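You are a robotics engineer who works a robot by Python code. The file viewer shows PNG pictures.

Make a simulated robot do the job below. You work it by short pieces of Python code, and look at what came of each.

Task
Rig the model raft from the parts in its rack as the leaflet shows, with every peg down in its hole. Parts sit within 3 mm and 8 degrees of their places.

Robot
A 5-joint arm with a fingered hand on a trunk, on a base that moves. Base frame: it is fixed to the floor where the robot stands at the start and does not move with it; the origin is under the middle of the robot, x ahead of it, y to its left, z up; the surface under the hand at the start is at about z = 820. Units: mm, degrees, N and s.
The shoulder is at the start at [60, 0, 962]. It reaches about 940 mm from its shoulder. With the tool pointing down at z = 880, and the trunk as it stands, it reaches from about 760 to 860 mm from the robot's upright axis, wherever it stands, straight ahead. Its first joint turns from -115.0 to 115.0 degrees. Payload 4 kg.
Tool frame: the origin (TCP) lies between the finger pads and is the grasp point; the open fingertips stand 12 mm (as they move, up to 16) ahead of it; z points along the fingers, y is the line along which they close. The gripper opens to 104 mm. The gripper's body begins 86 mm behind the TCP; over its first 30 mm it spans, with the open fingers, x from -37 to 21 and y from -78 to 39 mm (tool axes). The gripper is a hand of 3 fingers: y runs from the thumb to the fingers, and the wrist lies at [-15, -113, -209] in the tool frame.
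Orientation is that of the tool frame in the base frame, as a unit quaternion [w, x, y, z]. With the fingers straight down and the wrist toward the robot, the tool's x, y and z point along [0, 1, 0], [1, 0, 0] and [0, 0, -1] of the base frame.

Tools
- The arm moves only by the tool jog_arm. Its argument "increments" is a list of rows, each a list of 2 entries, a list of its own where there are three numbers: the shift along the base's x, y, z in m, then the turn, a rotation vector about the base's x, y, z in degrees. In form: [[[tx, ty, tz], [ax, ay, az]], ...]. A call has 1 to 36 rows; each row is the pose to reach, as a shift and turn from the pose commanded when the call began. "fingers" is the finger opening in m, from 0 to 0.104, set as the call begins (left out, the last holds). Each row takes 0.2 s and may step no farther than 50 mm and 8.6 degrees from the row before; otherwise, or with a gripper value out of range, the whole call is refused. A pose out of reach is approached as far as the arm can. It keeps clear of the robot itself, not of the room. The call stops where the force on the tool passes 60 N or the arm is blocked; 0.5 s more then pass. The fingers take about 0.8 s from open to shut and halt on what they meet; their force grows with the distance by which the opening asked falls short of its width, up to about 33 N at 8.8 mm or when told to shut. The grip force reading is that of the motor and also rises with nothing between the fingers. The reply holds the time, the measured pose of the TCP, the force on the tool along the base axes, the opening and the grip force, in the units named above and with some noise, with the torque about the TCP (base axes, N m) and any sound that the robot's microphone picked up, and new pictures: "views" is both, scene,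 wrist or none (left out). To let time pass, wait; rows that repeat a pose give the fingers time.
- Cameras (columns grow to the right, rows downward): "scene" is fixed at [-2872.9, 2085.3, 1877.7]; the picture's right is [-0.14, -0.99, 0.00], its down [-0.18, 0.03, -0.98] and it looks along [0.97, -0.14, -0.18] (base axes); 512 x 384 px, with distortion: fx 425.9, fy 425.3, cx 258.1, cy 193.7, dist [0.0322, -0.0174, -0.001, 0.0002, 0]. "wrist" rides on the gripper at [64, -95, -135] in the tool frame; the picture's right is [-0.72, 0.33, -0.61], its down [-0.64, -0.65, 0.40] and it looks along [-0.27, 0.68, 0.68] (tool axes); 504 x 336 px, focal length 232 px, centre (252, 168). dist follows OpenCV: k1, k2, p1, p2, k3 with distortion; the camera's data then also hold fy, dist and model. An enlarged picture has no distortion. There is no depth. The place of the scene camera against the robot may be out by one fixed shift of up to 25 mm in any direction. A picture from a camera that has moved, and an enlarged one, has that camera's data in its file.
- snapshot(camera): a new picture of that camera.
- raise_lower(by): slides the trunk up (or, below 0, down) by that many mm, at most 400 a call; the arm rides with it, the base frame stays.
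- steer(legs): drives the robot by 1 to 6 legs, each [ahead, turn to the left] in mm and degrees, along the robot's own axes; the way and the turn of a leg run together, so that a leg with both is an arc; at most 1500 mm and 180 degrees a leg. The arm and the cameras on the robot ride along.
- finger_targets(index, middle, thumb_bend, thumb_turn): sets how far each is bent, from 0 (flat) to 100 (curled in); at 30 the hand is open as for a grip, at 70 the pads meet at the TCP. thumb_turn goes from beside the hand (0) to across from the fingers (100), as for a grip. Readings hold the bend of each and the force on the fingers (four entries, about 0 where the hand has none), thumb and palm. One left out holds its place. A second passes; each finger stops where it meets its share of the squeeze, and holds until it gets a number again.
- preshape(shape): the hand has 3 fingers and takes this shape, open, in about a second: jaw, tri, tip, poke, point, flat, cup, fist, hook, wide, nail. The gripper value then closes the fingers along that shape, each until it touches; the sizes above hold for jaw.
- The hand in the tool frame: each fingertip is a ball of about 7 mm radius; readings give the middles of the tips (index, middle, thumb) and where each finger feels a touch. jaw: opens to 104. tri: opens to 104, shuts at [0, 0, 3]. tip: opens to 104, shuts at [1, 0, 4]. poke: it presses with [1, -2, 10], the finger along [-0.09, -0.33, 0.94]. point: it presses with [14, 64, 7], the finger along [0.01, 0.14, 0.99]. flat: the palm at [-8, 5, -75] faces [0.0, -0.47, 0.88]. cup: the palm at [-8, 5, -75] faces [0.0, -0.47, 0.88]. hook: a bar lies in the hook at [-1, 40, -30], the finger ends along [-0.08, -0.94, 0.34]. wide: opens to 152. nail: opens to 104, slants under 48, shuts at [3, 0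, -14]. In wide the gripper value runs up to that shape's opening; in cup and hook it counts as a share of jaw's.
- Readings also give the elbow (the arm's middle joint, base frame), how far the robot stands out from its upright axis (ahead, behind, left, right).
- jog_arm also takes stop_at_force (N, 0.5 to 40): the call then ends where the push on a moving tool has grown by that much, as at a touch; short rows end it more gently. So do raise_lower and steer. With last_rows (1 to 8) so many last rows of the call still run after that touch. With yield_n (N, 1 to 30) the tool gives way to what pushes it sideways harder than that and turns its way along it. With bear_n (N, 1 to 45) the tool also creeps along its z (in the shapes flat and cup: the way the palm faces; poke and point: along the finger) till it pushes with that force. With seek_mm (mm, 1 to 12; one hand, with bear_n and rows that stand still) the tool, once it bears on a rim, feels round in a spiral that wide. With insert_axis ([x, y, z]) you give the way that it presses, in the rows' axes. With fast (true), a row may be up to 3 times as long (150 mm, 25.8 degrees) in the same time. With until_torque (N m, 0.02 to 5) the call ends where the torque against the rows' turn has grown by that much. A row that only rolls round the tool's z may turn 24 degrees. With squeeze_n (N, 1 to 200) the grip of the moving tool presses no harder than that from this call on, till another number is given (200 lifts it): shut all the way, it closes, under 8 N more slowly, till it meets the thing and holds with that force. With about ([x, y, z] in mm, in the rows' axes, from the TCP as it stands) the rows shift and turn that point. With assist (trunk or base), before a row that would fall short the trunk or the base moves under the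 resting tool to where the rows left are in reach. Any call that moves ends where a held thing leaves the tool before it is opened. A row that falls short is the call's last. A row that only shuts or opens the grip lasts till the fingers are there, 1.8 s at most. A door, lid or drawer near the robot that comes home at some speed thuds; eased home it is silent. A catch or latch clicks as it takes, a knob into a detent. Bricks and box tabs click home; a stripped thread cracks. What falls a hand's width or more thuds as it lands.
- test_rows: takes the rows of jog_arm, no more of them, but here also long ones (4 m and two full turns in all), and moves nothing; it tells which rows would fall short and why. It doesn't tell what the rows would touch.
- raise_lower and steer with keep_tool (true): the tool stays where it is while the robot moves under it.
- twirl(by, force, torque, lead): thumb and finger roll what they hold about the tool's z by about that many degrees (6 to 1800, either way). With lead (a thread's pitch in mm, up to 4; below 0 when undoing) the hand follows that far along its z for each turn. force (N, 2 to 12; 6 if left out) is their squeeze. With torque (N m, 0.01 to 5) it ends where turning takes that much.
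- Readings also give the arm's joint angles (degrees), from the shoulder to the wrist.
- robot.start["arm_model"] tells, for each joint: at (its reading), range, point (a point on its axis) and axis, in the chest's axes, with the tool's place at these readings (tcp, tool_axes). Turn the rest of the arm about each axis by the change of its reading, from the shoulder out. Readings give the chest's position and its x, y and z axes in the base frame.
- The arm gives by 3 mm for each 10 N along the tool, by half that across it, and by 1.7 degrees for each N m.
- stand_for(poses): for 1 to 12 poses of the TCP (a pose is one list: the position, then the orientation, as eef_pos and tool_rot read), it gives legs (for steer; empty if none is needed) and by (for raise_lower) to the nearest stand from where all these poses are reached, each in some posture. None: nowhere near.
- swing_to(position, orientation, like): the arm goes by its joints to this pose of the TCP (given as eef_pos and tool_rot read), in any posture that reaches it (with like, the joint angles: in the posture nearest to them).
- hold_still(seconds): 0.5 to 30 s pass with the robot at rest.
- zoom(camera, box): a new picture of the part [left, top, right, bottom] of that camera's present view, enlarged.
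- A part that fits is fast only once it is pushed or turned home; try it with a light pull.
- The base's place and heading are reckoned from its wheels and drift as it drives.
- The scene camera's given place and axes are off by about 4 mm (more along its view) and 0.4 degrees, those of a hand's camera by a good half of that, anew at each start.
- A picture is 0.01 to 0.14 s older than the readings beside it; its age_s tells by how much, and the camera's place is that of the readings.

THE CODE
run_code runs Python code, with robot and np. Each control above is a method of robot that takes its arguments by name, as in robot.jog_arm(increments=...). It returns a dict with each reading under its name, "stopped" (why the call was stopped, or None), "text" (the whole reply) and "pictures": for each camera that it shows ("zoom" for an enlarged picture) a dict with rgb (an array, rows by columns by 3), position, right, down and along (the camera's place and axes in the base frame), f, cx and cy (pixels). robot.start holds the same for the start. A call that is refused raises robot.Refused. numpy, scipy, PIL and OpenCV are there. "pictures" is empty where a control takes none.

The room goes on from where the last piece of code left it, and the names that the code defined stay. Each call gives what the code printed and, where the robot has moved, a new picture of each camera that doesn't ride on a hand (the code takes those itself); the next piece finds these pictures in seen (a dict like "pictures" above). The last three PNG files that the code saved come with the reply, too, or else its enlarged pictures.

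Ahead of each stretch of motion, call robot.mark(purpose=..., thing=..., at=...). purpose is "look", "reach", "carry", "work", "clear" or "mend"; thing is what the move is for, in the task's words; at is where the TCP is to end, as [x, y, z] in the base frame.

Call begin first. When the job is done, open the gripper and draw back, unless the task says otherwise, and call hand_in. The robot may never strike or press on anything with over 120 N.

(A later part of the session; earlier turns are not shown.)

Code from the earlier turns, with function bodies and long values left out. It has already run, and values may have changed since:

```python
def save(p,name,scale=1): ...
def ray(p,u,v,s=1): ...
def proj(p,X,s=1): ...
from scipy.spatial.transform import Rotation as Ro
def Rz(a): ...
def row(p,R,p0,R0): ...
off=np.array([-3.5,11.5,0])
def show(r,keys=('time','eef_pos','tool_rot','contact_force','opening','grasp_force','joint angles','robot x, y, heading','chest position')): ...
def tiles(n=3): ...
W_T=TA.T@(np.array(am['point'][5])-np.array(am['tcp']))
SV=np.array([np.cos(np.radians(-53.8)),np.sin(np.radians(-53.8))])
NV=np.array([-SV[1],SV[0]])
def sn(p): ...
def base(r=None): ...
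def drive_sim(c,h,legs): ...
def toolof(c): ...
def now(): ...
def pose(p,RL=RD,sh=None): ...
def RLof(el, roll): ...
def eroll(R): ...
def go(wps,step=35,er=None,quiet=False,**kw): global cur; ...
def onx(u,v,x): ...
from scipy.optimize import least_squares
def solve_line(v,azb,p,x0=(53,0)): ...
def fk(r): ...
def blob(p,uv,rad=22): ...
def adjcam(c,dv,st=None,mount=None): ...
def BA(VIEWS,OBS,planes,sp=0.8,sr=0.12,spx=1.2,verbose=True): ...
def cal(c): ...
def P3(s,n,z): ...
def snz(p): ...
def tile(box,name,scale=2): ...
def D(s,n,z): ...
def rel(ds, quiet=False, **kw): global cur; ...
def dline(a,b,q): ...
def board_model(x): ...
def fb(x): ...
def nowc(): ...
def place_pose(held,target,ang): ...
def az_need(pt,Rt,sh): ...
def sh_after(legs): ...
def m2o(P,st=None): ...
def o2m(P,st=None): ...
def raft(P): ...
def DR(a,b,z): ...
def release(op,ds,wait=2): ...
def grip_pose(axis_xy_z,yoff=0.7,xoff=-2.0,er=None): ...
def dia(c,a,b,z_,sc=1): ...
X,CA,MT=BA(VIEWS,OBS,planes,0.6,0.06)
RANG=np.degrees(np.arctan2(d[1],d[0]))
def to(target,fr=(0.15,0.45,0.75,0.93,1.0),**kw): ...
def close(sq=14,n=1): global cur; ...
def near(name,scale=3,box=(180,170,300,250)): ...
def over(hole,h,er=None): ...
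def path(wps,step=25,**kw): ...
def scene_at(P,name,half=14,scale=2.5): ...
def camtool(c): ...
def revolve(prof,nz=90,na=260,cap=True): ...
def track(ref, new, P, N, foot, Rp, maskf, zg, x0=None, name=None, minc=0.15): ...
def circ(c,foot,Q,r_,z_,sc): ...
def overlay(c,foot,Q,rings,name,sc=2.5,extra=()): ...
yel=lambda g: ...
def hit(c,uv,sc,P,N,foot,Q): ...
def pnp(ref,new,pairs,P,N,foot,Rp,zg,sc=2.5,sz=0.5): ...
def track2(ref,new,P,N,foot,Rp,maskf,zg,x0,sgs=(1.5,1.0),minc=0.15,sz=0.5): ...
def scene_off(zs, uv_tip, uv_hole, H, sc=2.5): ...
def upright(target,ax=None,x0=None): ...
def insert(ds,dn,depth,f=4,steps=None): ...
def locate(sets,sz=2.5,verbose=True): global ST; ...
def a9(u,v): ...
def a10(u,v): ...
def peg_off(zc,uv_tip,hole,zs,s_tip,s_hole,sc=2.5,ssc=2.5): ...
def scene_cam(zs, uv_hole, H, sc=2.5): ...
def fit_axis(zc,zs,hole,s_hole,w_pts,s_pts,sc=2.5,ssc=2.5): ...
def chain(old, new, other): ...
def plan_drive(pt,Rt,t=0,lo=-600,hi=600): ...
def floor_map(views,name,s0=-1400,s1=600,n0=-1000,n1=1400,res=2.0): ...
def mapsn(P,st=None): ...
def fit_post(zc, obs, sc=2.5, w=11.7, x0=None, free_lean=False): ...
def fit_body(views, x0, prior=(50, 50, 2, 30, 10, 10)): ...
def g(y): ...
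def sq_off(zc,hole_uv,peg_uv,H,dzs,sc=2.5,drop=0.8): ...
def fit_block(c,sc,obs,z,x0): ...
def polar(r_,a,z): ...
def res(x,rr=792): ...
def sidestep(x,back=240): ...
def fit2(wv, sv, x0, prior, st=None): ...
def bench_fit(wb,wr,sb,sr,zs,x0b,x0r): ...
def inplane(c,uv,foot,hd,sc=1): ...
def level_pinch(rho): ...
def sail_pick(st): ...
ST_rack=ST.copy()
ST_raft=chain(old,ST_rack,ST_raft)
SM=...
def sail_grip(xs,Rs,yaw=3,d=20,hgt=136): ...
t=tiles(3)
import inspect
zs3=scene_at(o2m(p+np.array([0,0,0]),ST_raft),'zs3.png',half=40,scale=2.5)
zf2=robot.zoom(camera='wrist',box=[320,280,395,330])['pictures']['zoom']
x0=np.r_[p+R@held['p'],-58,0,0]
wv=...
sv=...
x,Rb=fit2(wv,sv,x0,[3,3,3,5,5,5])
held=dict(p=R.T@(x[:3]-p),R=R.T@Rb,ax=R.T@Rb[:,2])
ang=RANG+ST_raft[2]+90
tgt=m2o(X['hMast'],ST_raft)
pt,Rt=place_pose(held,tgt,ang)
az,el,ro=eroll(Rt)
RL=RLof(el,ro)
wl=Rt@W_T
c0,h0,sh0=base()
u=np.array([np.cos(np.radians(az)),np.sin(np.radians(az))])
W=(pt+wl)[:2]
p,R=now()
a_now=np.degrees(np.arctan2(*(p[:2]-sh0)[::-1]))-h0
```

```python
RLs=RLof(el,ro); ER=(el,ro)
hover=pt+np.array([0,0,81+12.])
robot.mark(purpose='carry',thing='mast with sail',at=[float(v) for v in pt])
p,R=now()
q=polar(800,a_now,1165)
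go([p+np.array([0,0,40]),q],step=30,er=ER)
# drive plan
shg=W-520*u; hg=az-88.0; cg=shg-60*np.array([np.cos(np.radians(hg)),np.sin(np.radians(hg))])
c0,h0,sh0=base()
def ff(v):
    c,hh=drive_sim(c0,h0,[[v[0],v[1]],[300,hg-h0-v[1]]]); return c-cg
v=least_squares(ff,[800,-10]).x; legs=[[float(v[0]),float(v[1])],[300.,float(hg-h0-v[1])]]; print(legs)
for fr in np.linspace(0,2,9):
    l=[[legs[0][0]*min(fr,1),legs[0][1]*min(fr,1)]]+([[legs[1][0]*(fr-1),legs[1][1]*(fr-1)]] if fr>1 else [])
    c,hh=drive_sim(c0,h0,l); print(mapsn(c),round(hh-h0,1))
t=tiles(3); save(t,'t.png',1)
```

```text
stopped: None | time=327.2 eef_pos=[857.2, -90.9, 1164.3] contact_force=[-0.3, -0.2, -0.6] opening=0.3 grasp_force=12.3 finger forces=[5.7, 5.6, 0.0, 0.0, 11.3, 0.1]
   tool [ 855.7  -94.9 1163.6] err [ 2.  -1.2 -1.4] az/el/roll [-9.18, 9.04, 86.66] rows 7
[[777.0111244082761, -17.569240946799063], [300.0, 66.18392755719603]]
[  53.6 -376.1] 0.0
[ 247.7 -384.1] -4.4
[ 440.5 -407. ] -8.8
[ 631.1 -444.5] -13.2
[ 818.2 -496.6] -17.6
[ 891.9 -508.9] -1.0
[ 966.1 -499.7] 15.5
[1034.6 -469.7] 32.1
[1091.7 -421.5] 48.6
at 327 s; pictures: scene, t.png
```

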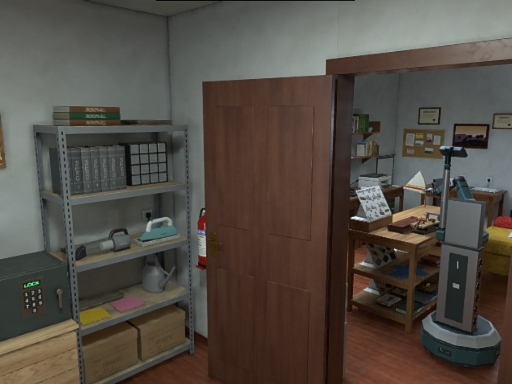

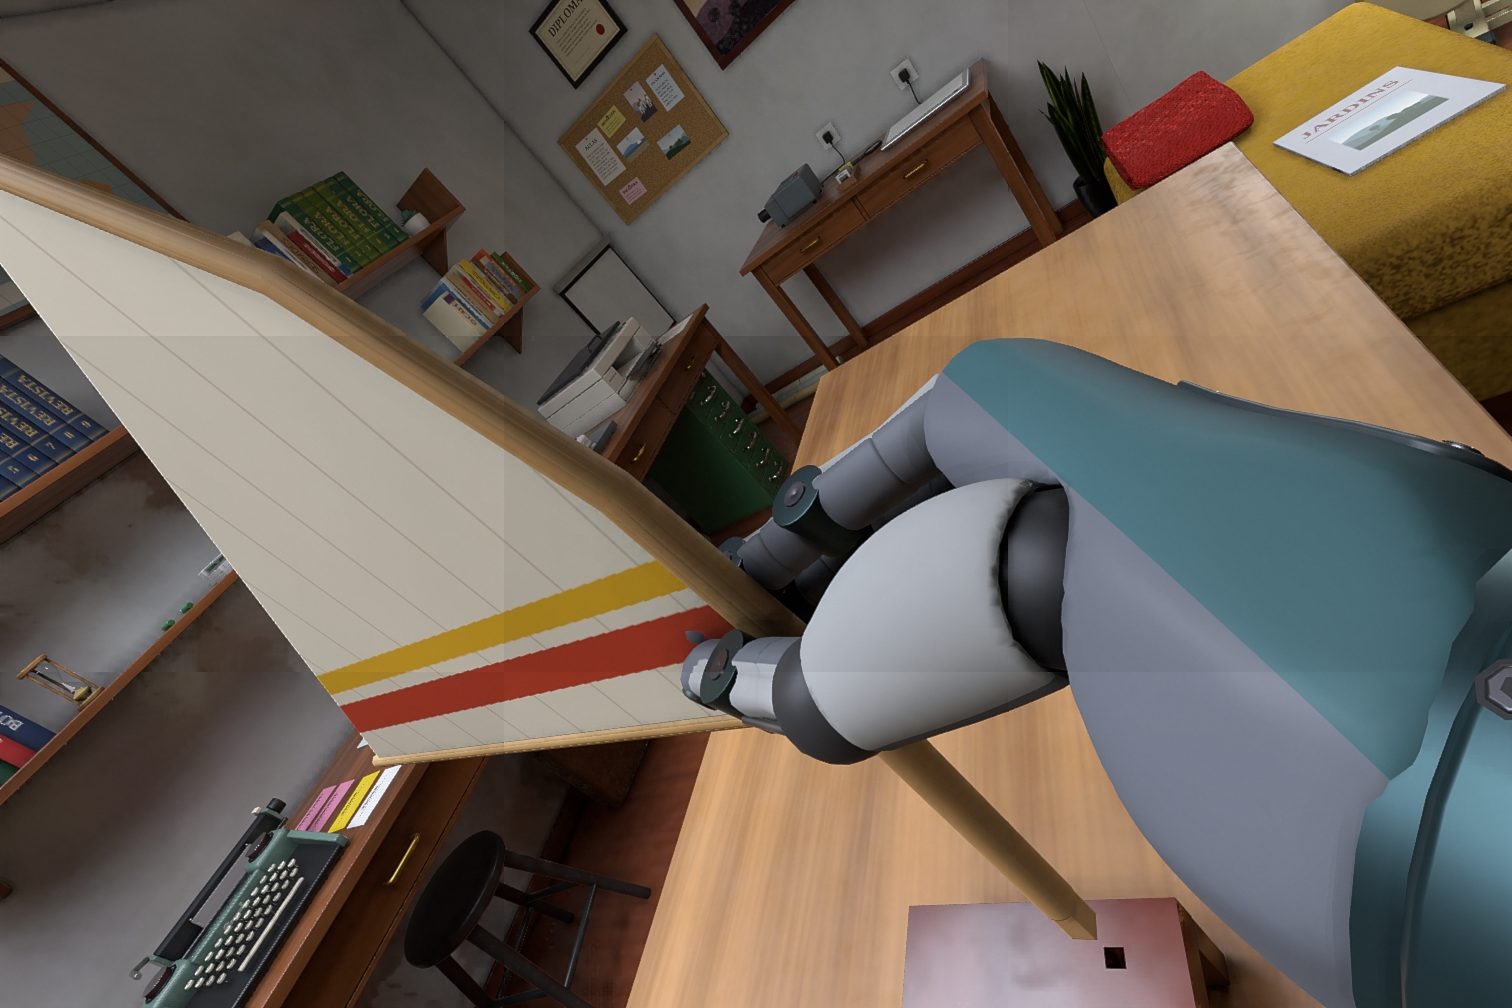

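```python
cur=robot.steer(legs=legs); show(cur)
c0,h0,sh0=base(); print('centre',mapsn(c0),'sh',mapsn(sh0),h0,'goal',mapsn(cg),hg)
p,R=now(); print('tool',snz(o2m(p,ST_raft)),eroll(R))
t=tiles(3); save(t,'t.png',1)
zs3=robot.zoom(camera='scene',box=[380,150,500,240])['pictures']['zoom']; save(zs3,'zs3.png',2.5)
```

```text
stopped: None | time=334.5 eef_pos=[1210.7, -336.1, 1163.3] tool_rot=[-0.412, 0.61, 0.456, 0.5] contact_force=[-0.3, -0.6, -1.3] opening=0.3 grasp_force=12.3 joint angles=[-48.1, 38.5, 0.0, 81.7, 0.0, -21.2, 86.7] robot x, y, heading=[547.2, -857.9, -9.4] chest position=[549.4, -853.9, 1091.8]
centre [1096.4 -428.6] sh [1136.8 -384.2] -9.392619347627154 goal [1091.7 -421.5] -8.62805544398077
tool [1022.7  406.6 1162.9] (np.float64(38.724898994203016), np.float64(9.073519954972712), 86.63111810468062)
at 334 s; pictures: scene, t.png, zs3.png
```

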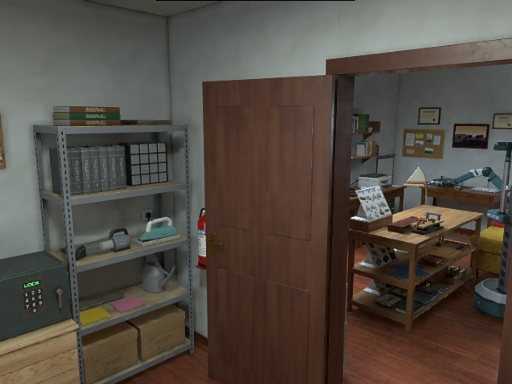

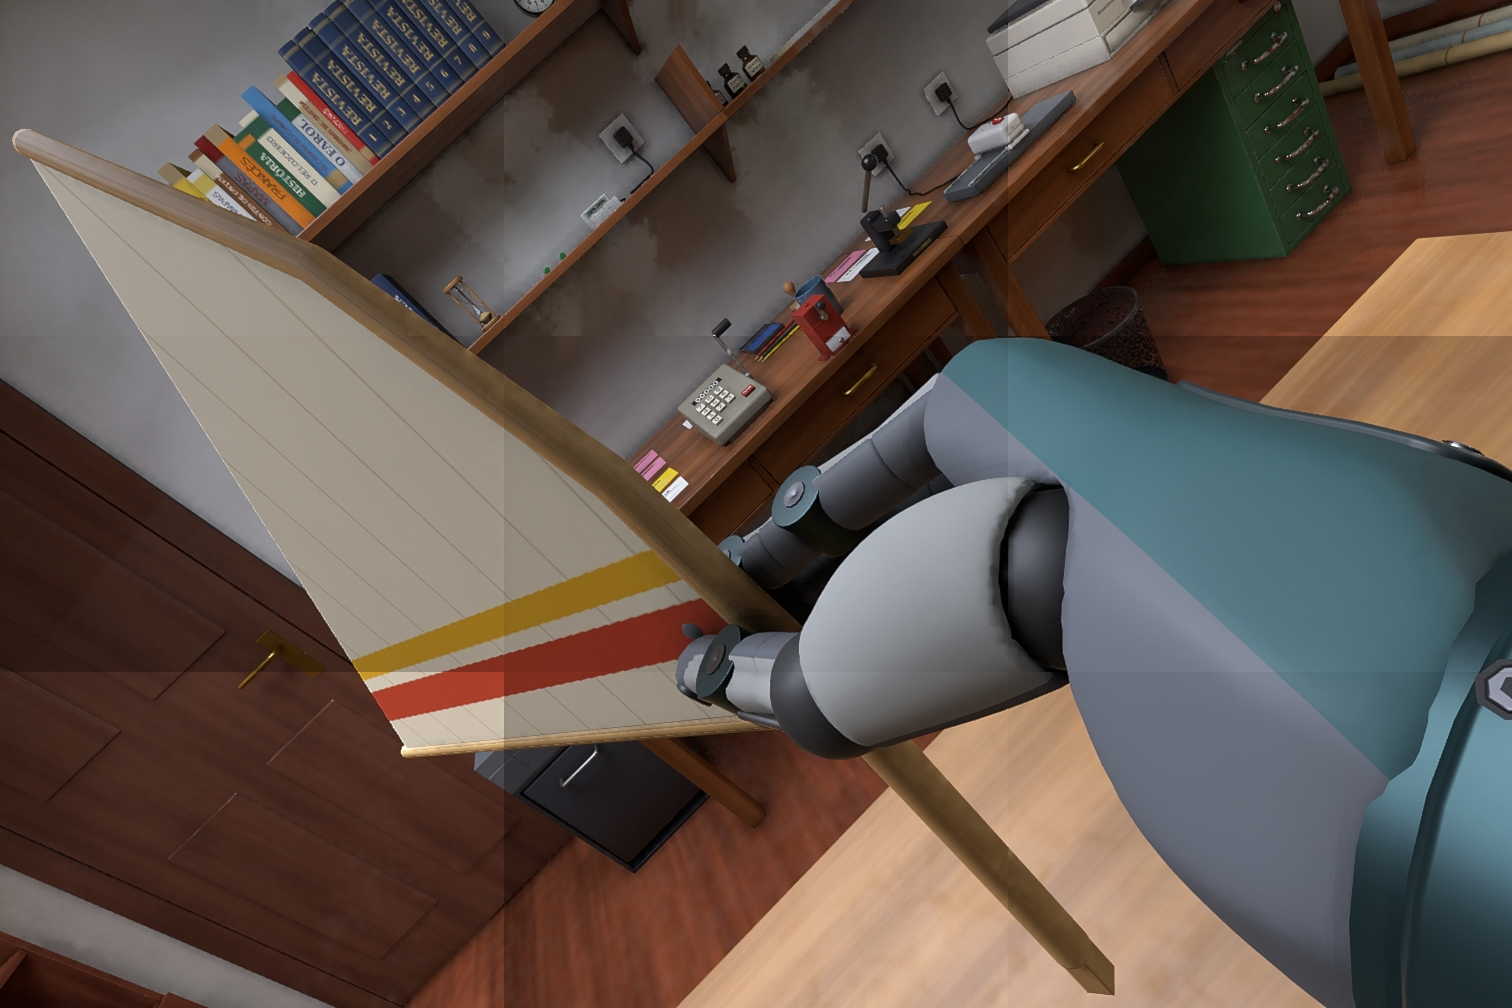

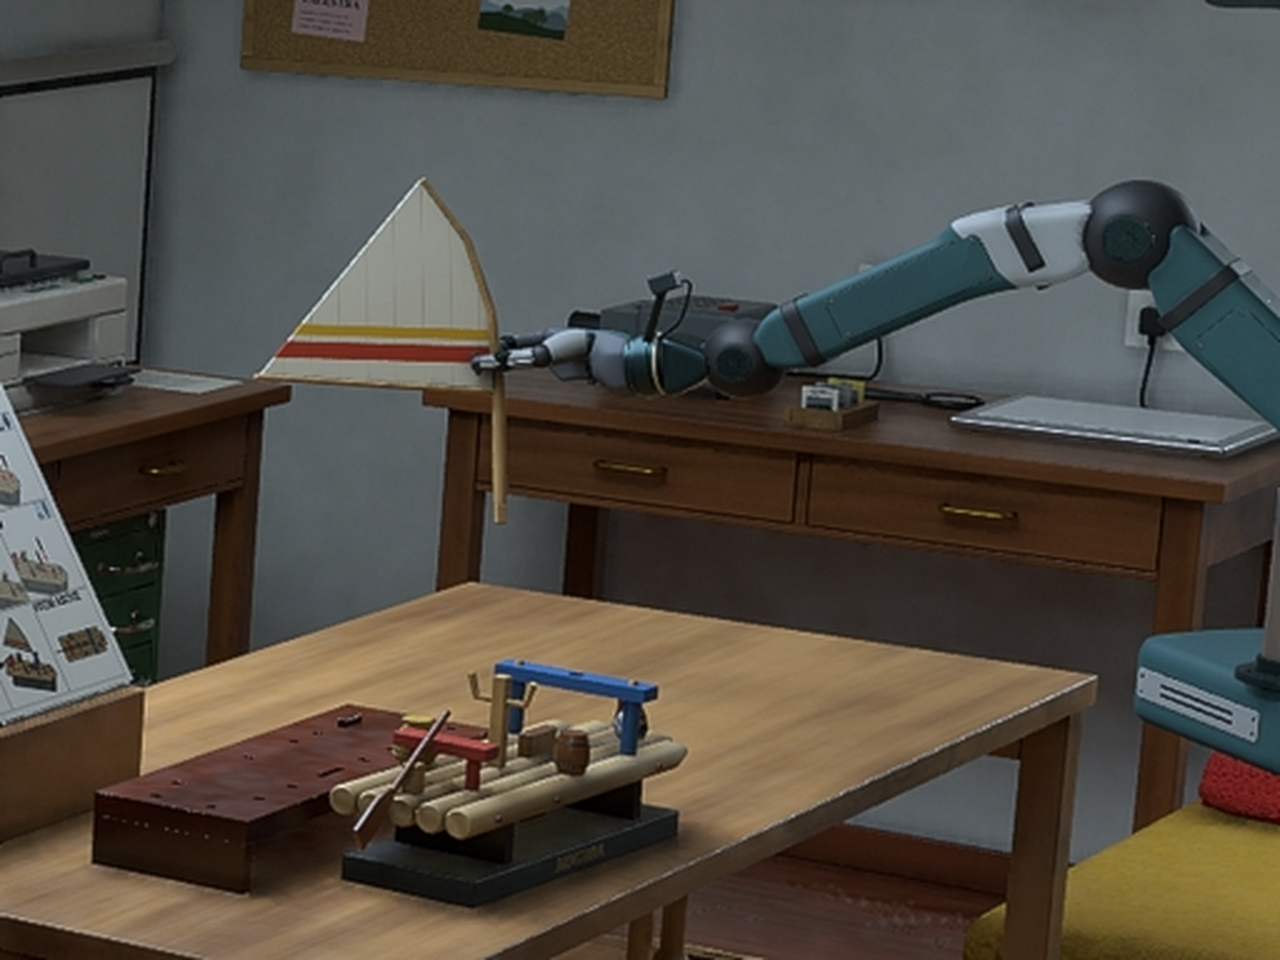

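```python
print({k:cur[k] for k in ('bend','finger forces','fingertips','touch','grasp_force','opening')})
zf2=robot.zoom(camera='wrist',box=[325,286,400,336])['pictures']['zoom']; save(zf2,'zf2.png',2.5)
zs4=robot.zoom(camera='scene',box=[394,163,448,203])['pictures']['zoom']; save(zs4,'zs4.png',2.5)
ze=robot.zoom(camera='wrist',box=[100,215,175,265])['pictures']['zoom']; save(ze,'ze.png',2)
```

```text
{'bend': [69.0, 71.0, 70.0, 100.0], 'finger forces': [5.3, 5.9, 0.0, 0.1, 11.2, 0.0], 'fingertips': [[8.6, 4.4, 5.1], [-8.5, 3.0, 4.5], [1.1, -8.0, 3.6]], 'touch': [[8.9, 0.1, 3.8], [-8.5, -0.9, 3.2], [0.9, -2.5, 2.2]], 'grasp_force': 12.3, 'opening': 0.3}
at 334 s; pictures: zf2.png, zs4.png, ze.png
```

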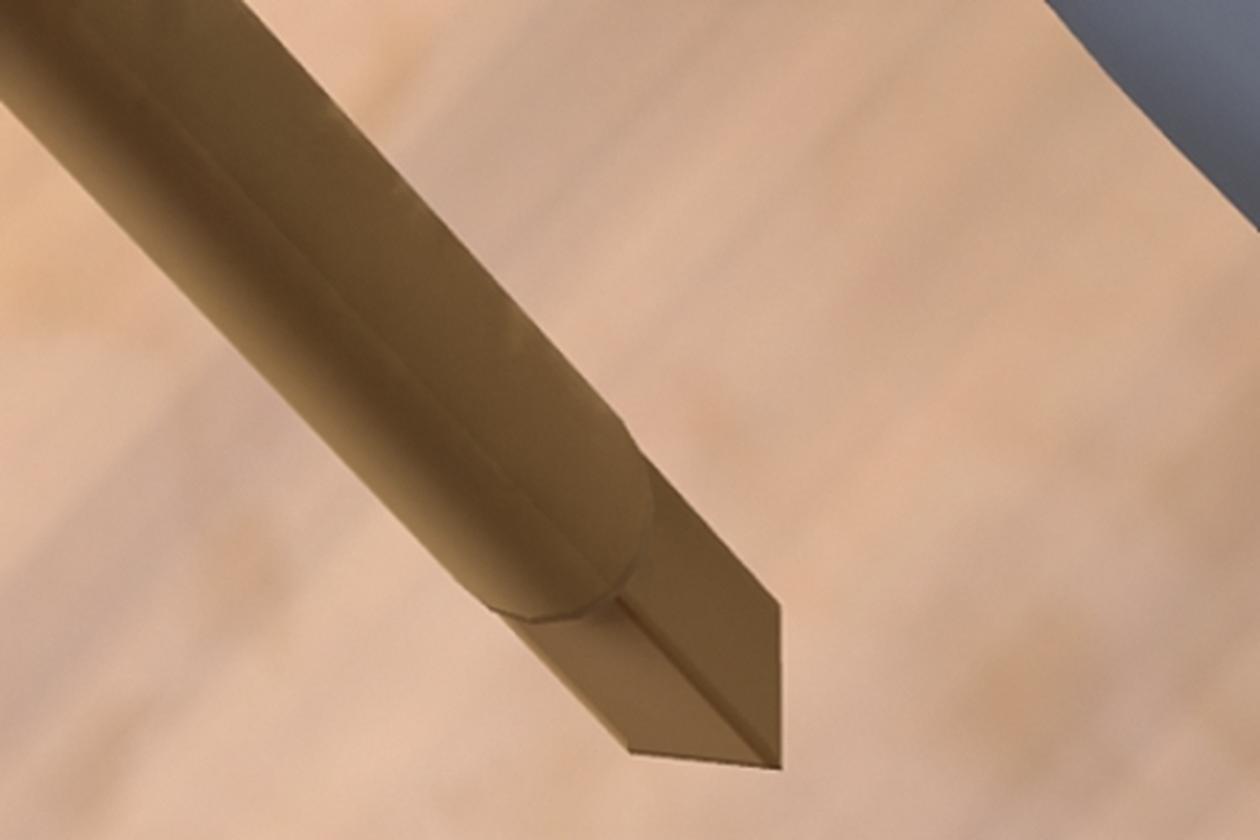

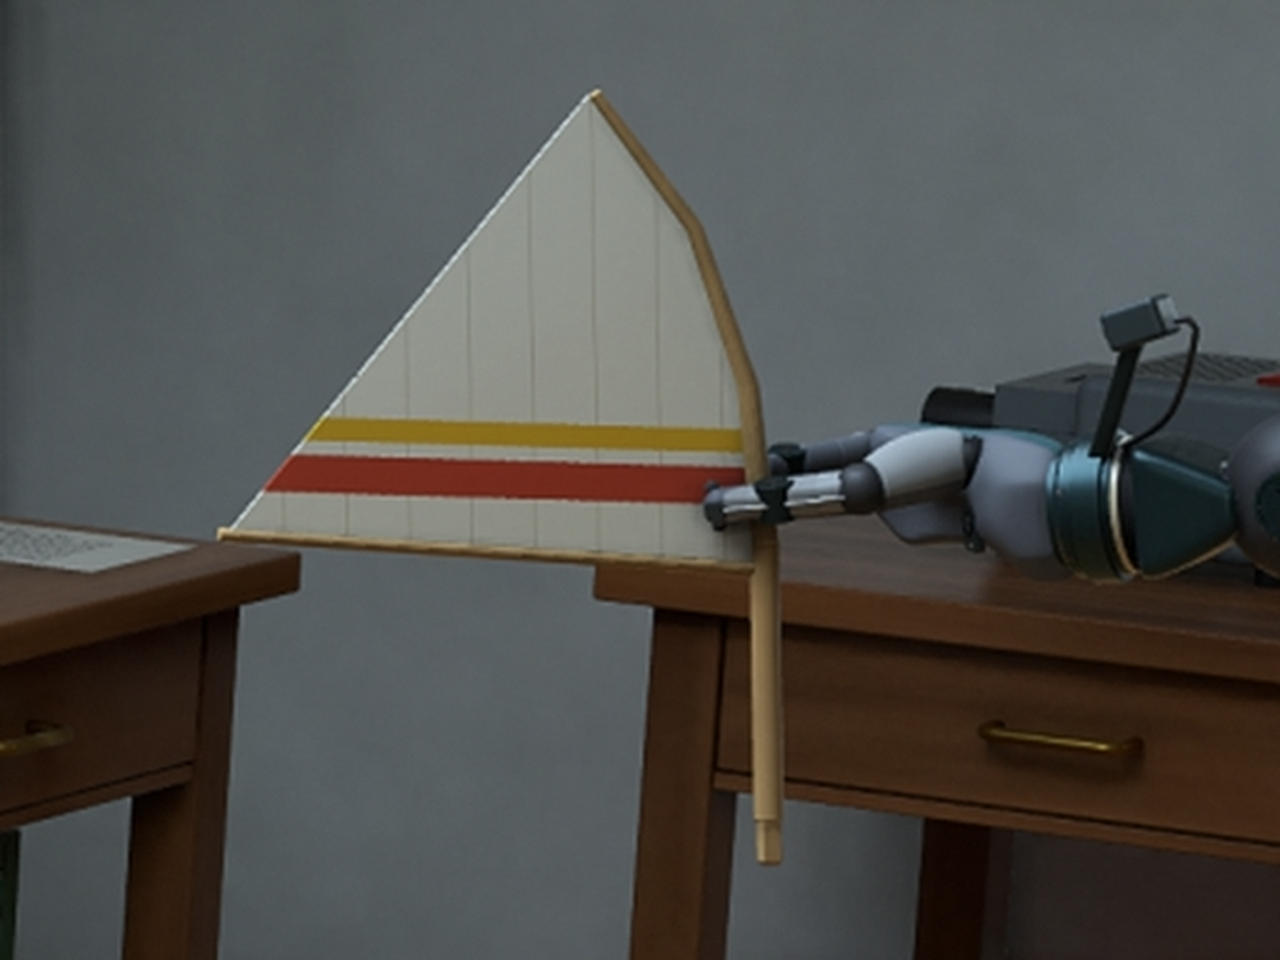

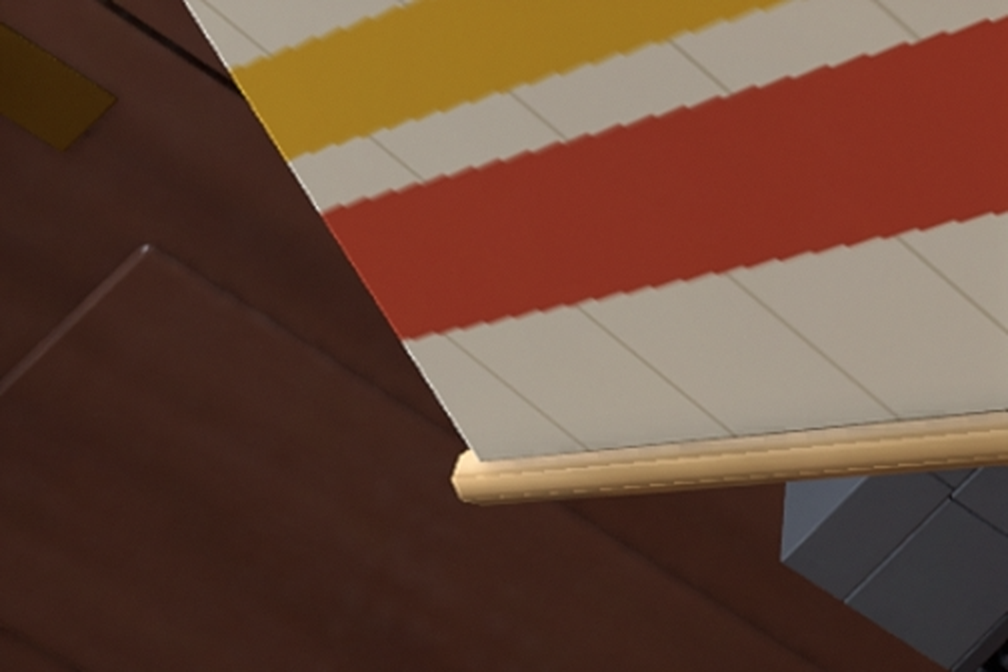

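```python
p,R=now()
x0=np.r_[p+R@held['p'],-58.7+47.7,0,0]
wv=[(t,1,[(SM['k2'],(310,262)),(SM['top'],(24,141))],5),(ze,2,[(SM['end'],(462,478))],8),
    (zf2,2.5,[((-4,-4,-19.5),(781,769)),((-4,4,-19.5),(629,752)),((4,-4,-19.5),(780,603)),((-4,-4,0),(618,596))],3)]
sv=(zs4,2.5,[(SM['top'],(597,94)),(SM['k2'],(695,226)),(SM['k1'],(748,387)),(SM['foot'],(768,818)),((0,0,-19.5),(769,863)),(SM['end'],(220,534))],3)
x,Rb=fit2(wv,sv,x0,[10,10,5,10,10,10])
print('prior at',snz(x0[:3]),x0[3])
held_old=held
held=dict(p=R.T@(x[:3]-p),R=R.T@Rb,ax=R.T@Rb[:,2]); print(held['p'],Ro.from_matrix(held['R']@held_old['R'].T).as_rotvec(degrees=True))
pt,Rt=place_pose(held,tgt,ang); print('TCP seated',snz(o2m(pt)),eroll(Rt),'az need',az_need(pt,Rt,base()[2]))
for nm,P in (('tcp',p),('foot',x[:3]),('end',x[:3]+Rb@np.array(SM['end']))): print(nm,proj(zs4,o2m(P,ST_raft)-off,2.5))
```

```text
at [1060.3  307.3 1026.4] heading -13.76 lean s,n [2.4 5.4] +- [0.2 0.2 0.6 0.2 0.1 0.2] res [ 0.5  2.9 -0.5  1.8 -1.9 -1.6  1.5  1.2  1.5  1.1  1.2  1.5 -3.7 -4.1  0.9  0.7  0.8  1.8  1.  -0.5 -0.6  0.6 -0.9  0.3 -1.2 -2.9]
prior at [1067.5  319.7 1024.3] -11.0
[-139.9   -9.3   -0.2] [-1.8 -3.   5.8]
TCP seated [ 561.9  116.3 1049.2] (np.float64(81.6523065200964), np.float64(3.7369333844805666), 84.0074018750423) az need -2.5233095694013343
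tcp [768.6 495.1]
foot [811.1 810.8]
end [261.5 516.2]
at 334 s; pictures: none, as the robot has not moved
```

```python
# carry the scene camera's sideways reading of the drift into the raft's transform
o,d=ray(zs4,768,818,2.5); Pm=o2m(x[:3],ST_raft)-off; rt=np.array([d[1],-d[0],0]); rt/=np.linalg.norm(rt)
e=((o-Pm)@rt)*rt; print('drift',snz(e+Pm)-snz(Pm))
ST_raft=ST_raft-np.r_[(Rz(ST_raft[2])@e)[:2],0,0]; ST=ST_raft.copy()
foot_t=m2o(X['benchM'])+np.array([0,0,19.5+28])
pt,ER=upright(foot_t); print(snz(o2m(pt)),ER)
sh=base()[2]; h=base()[1]
a0=np.degrees(np.arctan2(*(p[:2]-sh)[::-1]))-h; a1=np.degrees(np.arctan2(*(pt[:2]-sh)[::-1]))-h; print(a0,a1,np.linalg.norm(pt[:2]-sh))
mid=polar(765,(a0+a1)/2,1166)
go([mid,pt],step=24,er=ER)
t=tiles(3); save(t,'t.png',1)
zs4=scene_at(X['benchM']+np.r_[-60*SV,150],'zs4.png',half=32)
```

```text
drift [-7.  15.9  0. ]
[ 562.1  116.9 1158.2] (np.float64(3.7369333863517538), np.float64(84.00208690345805))
50.531565972933315 91.80058627214387 746.8032187992061
stopped: None | time=340.9 eef_pos=[708.0, -120.3, 1156.7] contact_force=[-0.6, 0.1, -1.1] opening=0.3 grasp_force=11.6 finger forces=[5.5, 5.2, 0.1, 0.0, 10.8, 0.1]
   tool [ 707.2 -122.7 1158.8] err [-0.1  0.7 -0.4] az/el/roll [79.48, 3.98, 84.1] rows 30
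at 341 s; pictures: scene, t.png, zs4.png
```

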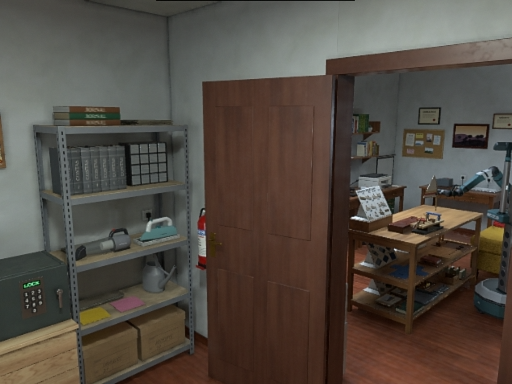

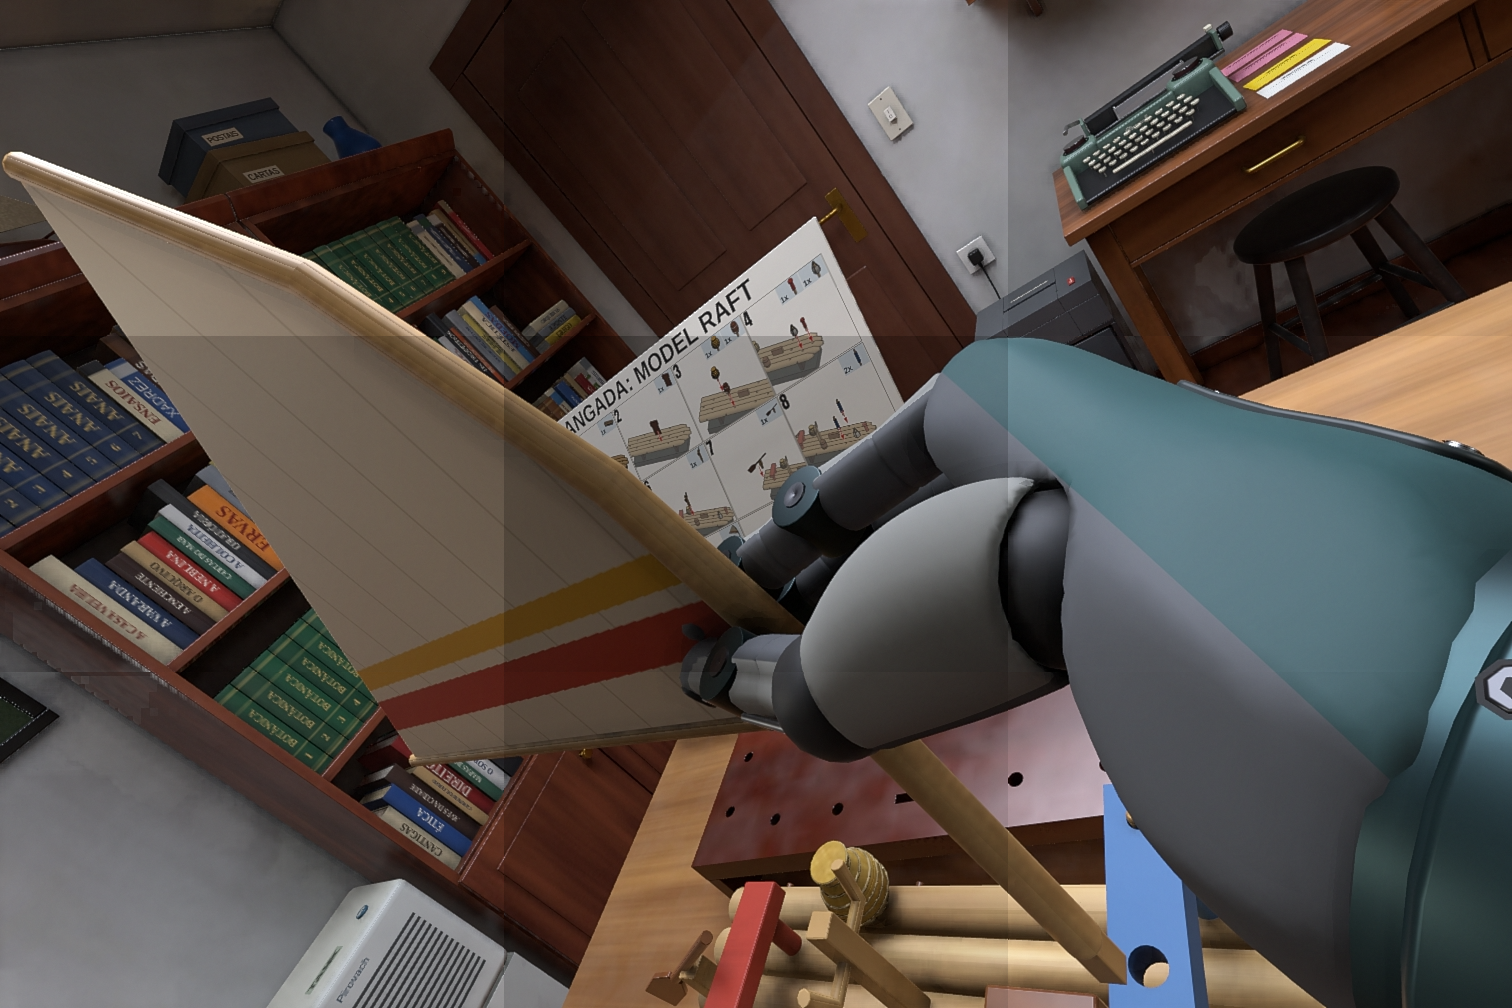

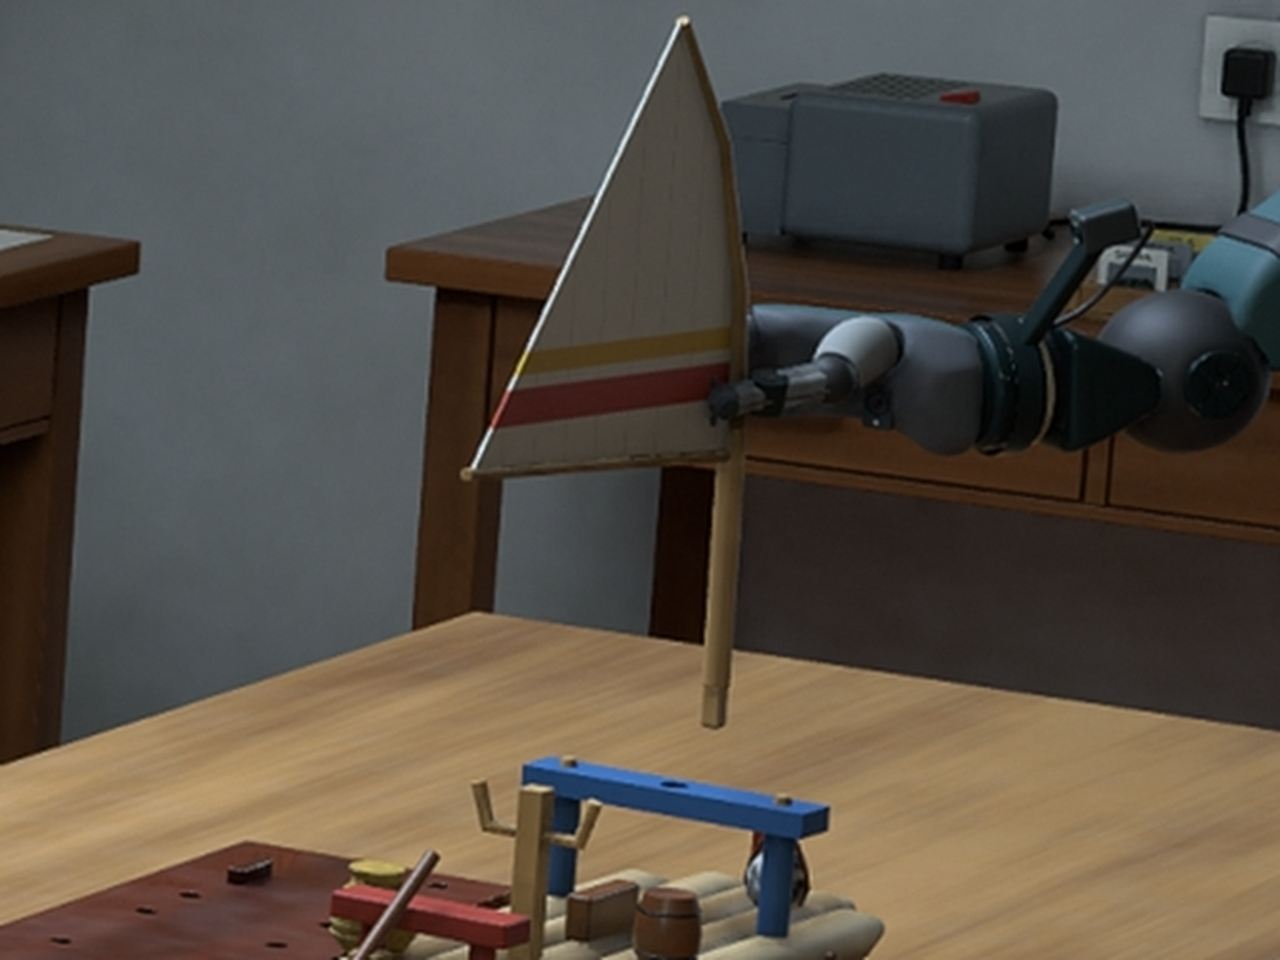

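```python
print({k:cur[k] for k in ('bend','finger forces','fingertips','touch','grasp_force','opening')})
zf2=robot.zoom(camera='wrist',box=[335,286,410,336])['pictures']['zoom']; save(zf2,'zf2.png',2.5)
zg=robot.zoom(camera='wrist',box=[205,246,340,336])['pictures']['zoom']; save(zg,'zg.png',3)
zs5=scene_at(X['benchM']+np.r_[0,0,20],'zs5.png',half=14)
print({k:snz(v).tolist() for k,v in X.items()})
for k,v in X.items():
    uv=proj(cal(t),m2o(v))
    if 0<uv[0]<1512 and 0<uv[1]<1008: print(k,uv.round(),end='; ')
```

```text
{'bend': [70.0, 71.0, 70.0, 100.0], 'finger forces': [5.5, 5.2, 0.1, 0.0, 10.8, 0.1], 'fingertips': [[8.6, 4.4, 5.1], [-9.2, 3.7, 4.1], [-0.2, -6.6, 3.1]], 'touch': [[8.8, -0.5, 4.1], [-9.1, -2.1, 4.3], [-0.5, -2.6, 2.7]], 'grasp_force': 11.6, 'opening': 0.3}
{'anchorTop': [293.07227371628824, 261.06201436028635, 930.6000508019682], 'barrelTop': [486.85794588849456, 260.957399063148, 921.6505851266381], 'basketTop': [352.5239429566187, 260.92956484087193, 925.8282274379695], 'bd1': [399.91670012982627, 265.68307391556374, 908.4157324568076], 'bd2': [445.8226844899158, 265.74661459394747, 908.3805419077344], 'bd3': [446.39816242279676, 256.34697200960227, 908.3901605497732], 'bd4': [399.96586033571685, 255.8250661275392, 908.4312175704451], 'bench1': [227.26769514481336, 342.28150074853755, 926.6480881889062], 'bench2': [249.82671404712084, 342.14743158630677, 926.6608056219134], 'bench3': [249.98112564256633, 259.9977483583159, 926.6420032455515], 'bench4': [227.19316658784967, 259.4405039482419, 926.6487769074924], 'blueC1': [614.5084062265648, 232.28938553759568, 907.4784286302174], 'blueC2': [588.5822045005219, 231.55184578374232, 907.4354404261486], 'blueC3': [615.0997173749644, 367.5120667246114, 907.4123120566876], 'blueC4': [590.104944233847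, 366.53111260675445, 907.4174198342834], 'blueF': [602.5795352173969, 351.6891574935405, 907.4151404935424], 'blueM': [602.4527956982081, 300.00274009604135, 907.4112620375406], 'blueN': [602.2365451120944, 248.23647824122264, 907.3884669338337], 'bollardTop': [541.429733858354, 260.2728292283427, 921.2649297800632], 'boom': [656.3486899467364, 500.3952544513667, 1011.6518895718806], 'boxB': [457.8903784079396, 451.1674755181173, 826.3579629734827], 'crossB': [298.68697130827326, 331.20050991499573, 887.2163054945634], 'crossF': [293.4002388280499, 363.02122957738777, 965.0906137657128], 'crossN': [293.041468532792, 307.88433336520876, 964.6874283143738], 'crossTop': [293.1321734160586, 335.698692799573, 966.3998210624048], 'hAnchor': [631.2569127660579, 82.97384064157656, 909.9421348895581], 'hBarrel': [473.6539562355826, 66.39488839578668, 909.9509820949019], 'hBasket': [410.2715431955657, 173.91066739364626, 909.9381574932136], 'hBenchA': [361.030562283917, 151.00356047397494, 909.9267422545291], 'hBenchB': [357.5784190648187, 99.39630046129795, 909.941866263902], 'hBollard': [672.3910963615222, 106.46937764430885, 909.9338061729064], 'hCross': [448.8669917376102, 119.688870383693, 909.9349197456538], 'hMast': [577.9117811428902, 112.00562589717173, 909.9402468109577], 'hOar': [309.51582780166353, 128.27298270040683, 909.9439535381072], 'hPostA': [581.3155855190918, 163.88639930477134, 909.9453747901811], 'hPostB': [575.079875103843, 60.32890919988782, 909.9439776679538], 'hSlot': [517.7638519979853, 115.64556234708212, 909.9546235460053], 'oarHandle': [422.470028136818, 284.538464935738, 948.1720293625207], 'oarNeck': [422.2014843270674, 371.6366855720033, 897.3896707865483], 'oarTip': [422.8090981993309, 426.34818329953794, 874.5009879189865], 'postATop': [506.97221153426983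, 335.43937605713234, 951.5265456576117], 'postBTop': [551.7417245543792, 335.4539452930172, 951.1111834126964], 'rackFL': [214.0107122684071, 370.5939613899649, 887.2237830823616], 'rackFR': [680.7951489108632, 369.2718264769096, 887.2203655457171], 'rackNL': [213.7915494137927, 231.51386738922463, 887.232550796501], 'rackNR': [680.0589764922843, 230.59507349300134, 887.2244001357236], 'slot1': [498.61322971886335, 119.43046809576616, 909.955726655623], 'slot2': [538.8621254087491, 117.0517751059284, 909.9383701518834], 'slot3': [538.9244364949968, 112.0372598968658, 909.9423000449739], 'slot4': [498.0708233268498, 114.34360398237182, 909.9366880003353], 'rs1': [401.5377660315249, 263.7230976248829, 887.2], 'rs2': [443.5993290902508, 264.038878211583, 887.2], 'rs3': [443.6775131229732, 257.23682160377393, 887.2], 'rs4': [401.6222359218905, 257.27870240480667, 887.2], 'rBasket': [352.5793418537682, 260.7287205571143, 887.2], 'rBarrel': [487.0603480497702, 260.1673426873195, 887.2], 'rBollard': [542.1661334527845, 260.350443010105, 887.2], 'rAnchor': [293.25003144842486, 260.52333091475884, 887.2], 'rBenchA': [238.4359109808675, 326.85228305893446, 887.2], 'rBenchB': [238.37922141099423, 274.9349445533554, 887.2], 'rOar': [422.50000000000006, 336.00000000000006, 887.2], 'rCross': [293.09999999999997, 335.69999999999993, 887.2], 'rPostA': [506.97221153426983, 335.43937605713234, 887.2], 'rPostB': [551.7417245543792, 335.4539452930172, 887.2], 'pinA': [581.3155855190918, 163.88639930477134, 974.9453747901811], 'pinB': [575.079875103843, 60.32890919988782, 974.9439776679538], 'benchM': [577.9117811428902, 112.00562589717173, 971.4402468109577], 'rMast': [658.5913459737246, 262.1163362164572, 887.2]}
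anchorTop [731. 802.]; barrelTop [980. 760.]; basketTop [797. 793.]; bd1 [870. 791.]; bd2 [931. 779.]; bd3 [930. 792.]; bd4 [868. 804.]; bench1 [709. 731.]; bench2 [727. 726.]; bench3 [694. 815.]; bench4 [674. 819.]; blueC1 [1254.  782.]; blueC2 [1192.  793.]; blueC3 [1195.  580.]; blueC4 [1151.  594.]; blueF [1177.  605.]; blueM [1195.  673.]; blueN [1216.  757.]; bollardTop [1074.  743.]; boom [1154.  317.]; boxB [1015.  640.]; crossB [796. 754.]; crossF [742. 665.]; crossN [721. 720.]; crossTop [731. 690.]; hBasket [858. 937.]; hBenchA [780. 984.]; hPostA [1204.  946.]; oarHandle [868. 722.]; oarNeck [924. 669.]; oarTip [946. 636.]; postATop [988. 623.]; postBTop [1058.  601.]; rackFL [736. 735.]; rackFR [1339.  563.]; rackNL [683. 884.]; rackNR [1461.  788.]; rs1 [890. 812.]; rs2 [946. 802.]; rs3 [945. 811.]; rs4 [889. 821.]; rBasket [831. 825.]; rBarrel [1011.  796.]; rBollard [1105.  780.]; rAnchor [768. 836.]; rBenchA [741. 771.]; rBenchB [722. 828.]; rOar [927. 715.]; rCross [792. 750.]; rPostA [1039.  688.]; rPostB [1108.  670.]; pinA [1128.  855.]; rMast [1365.  734.];
at 341 s; pictures: zf2.png, zg.png, zs5.png
```

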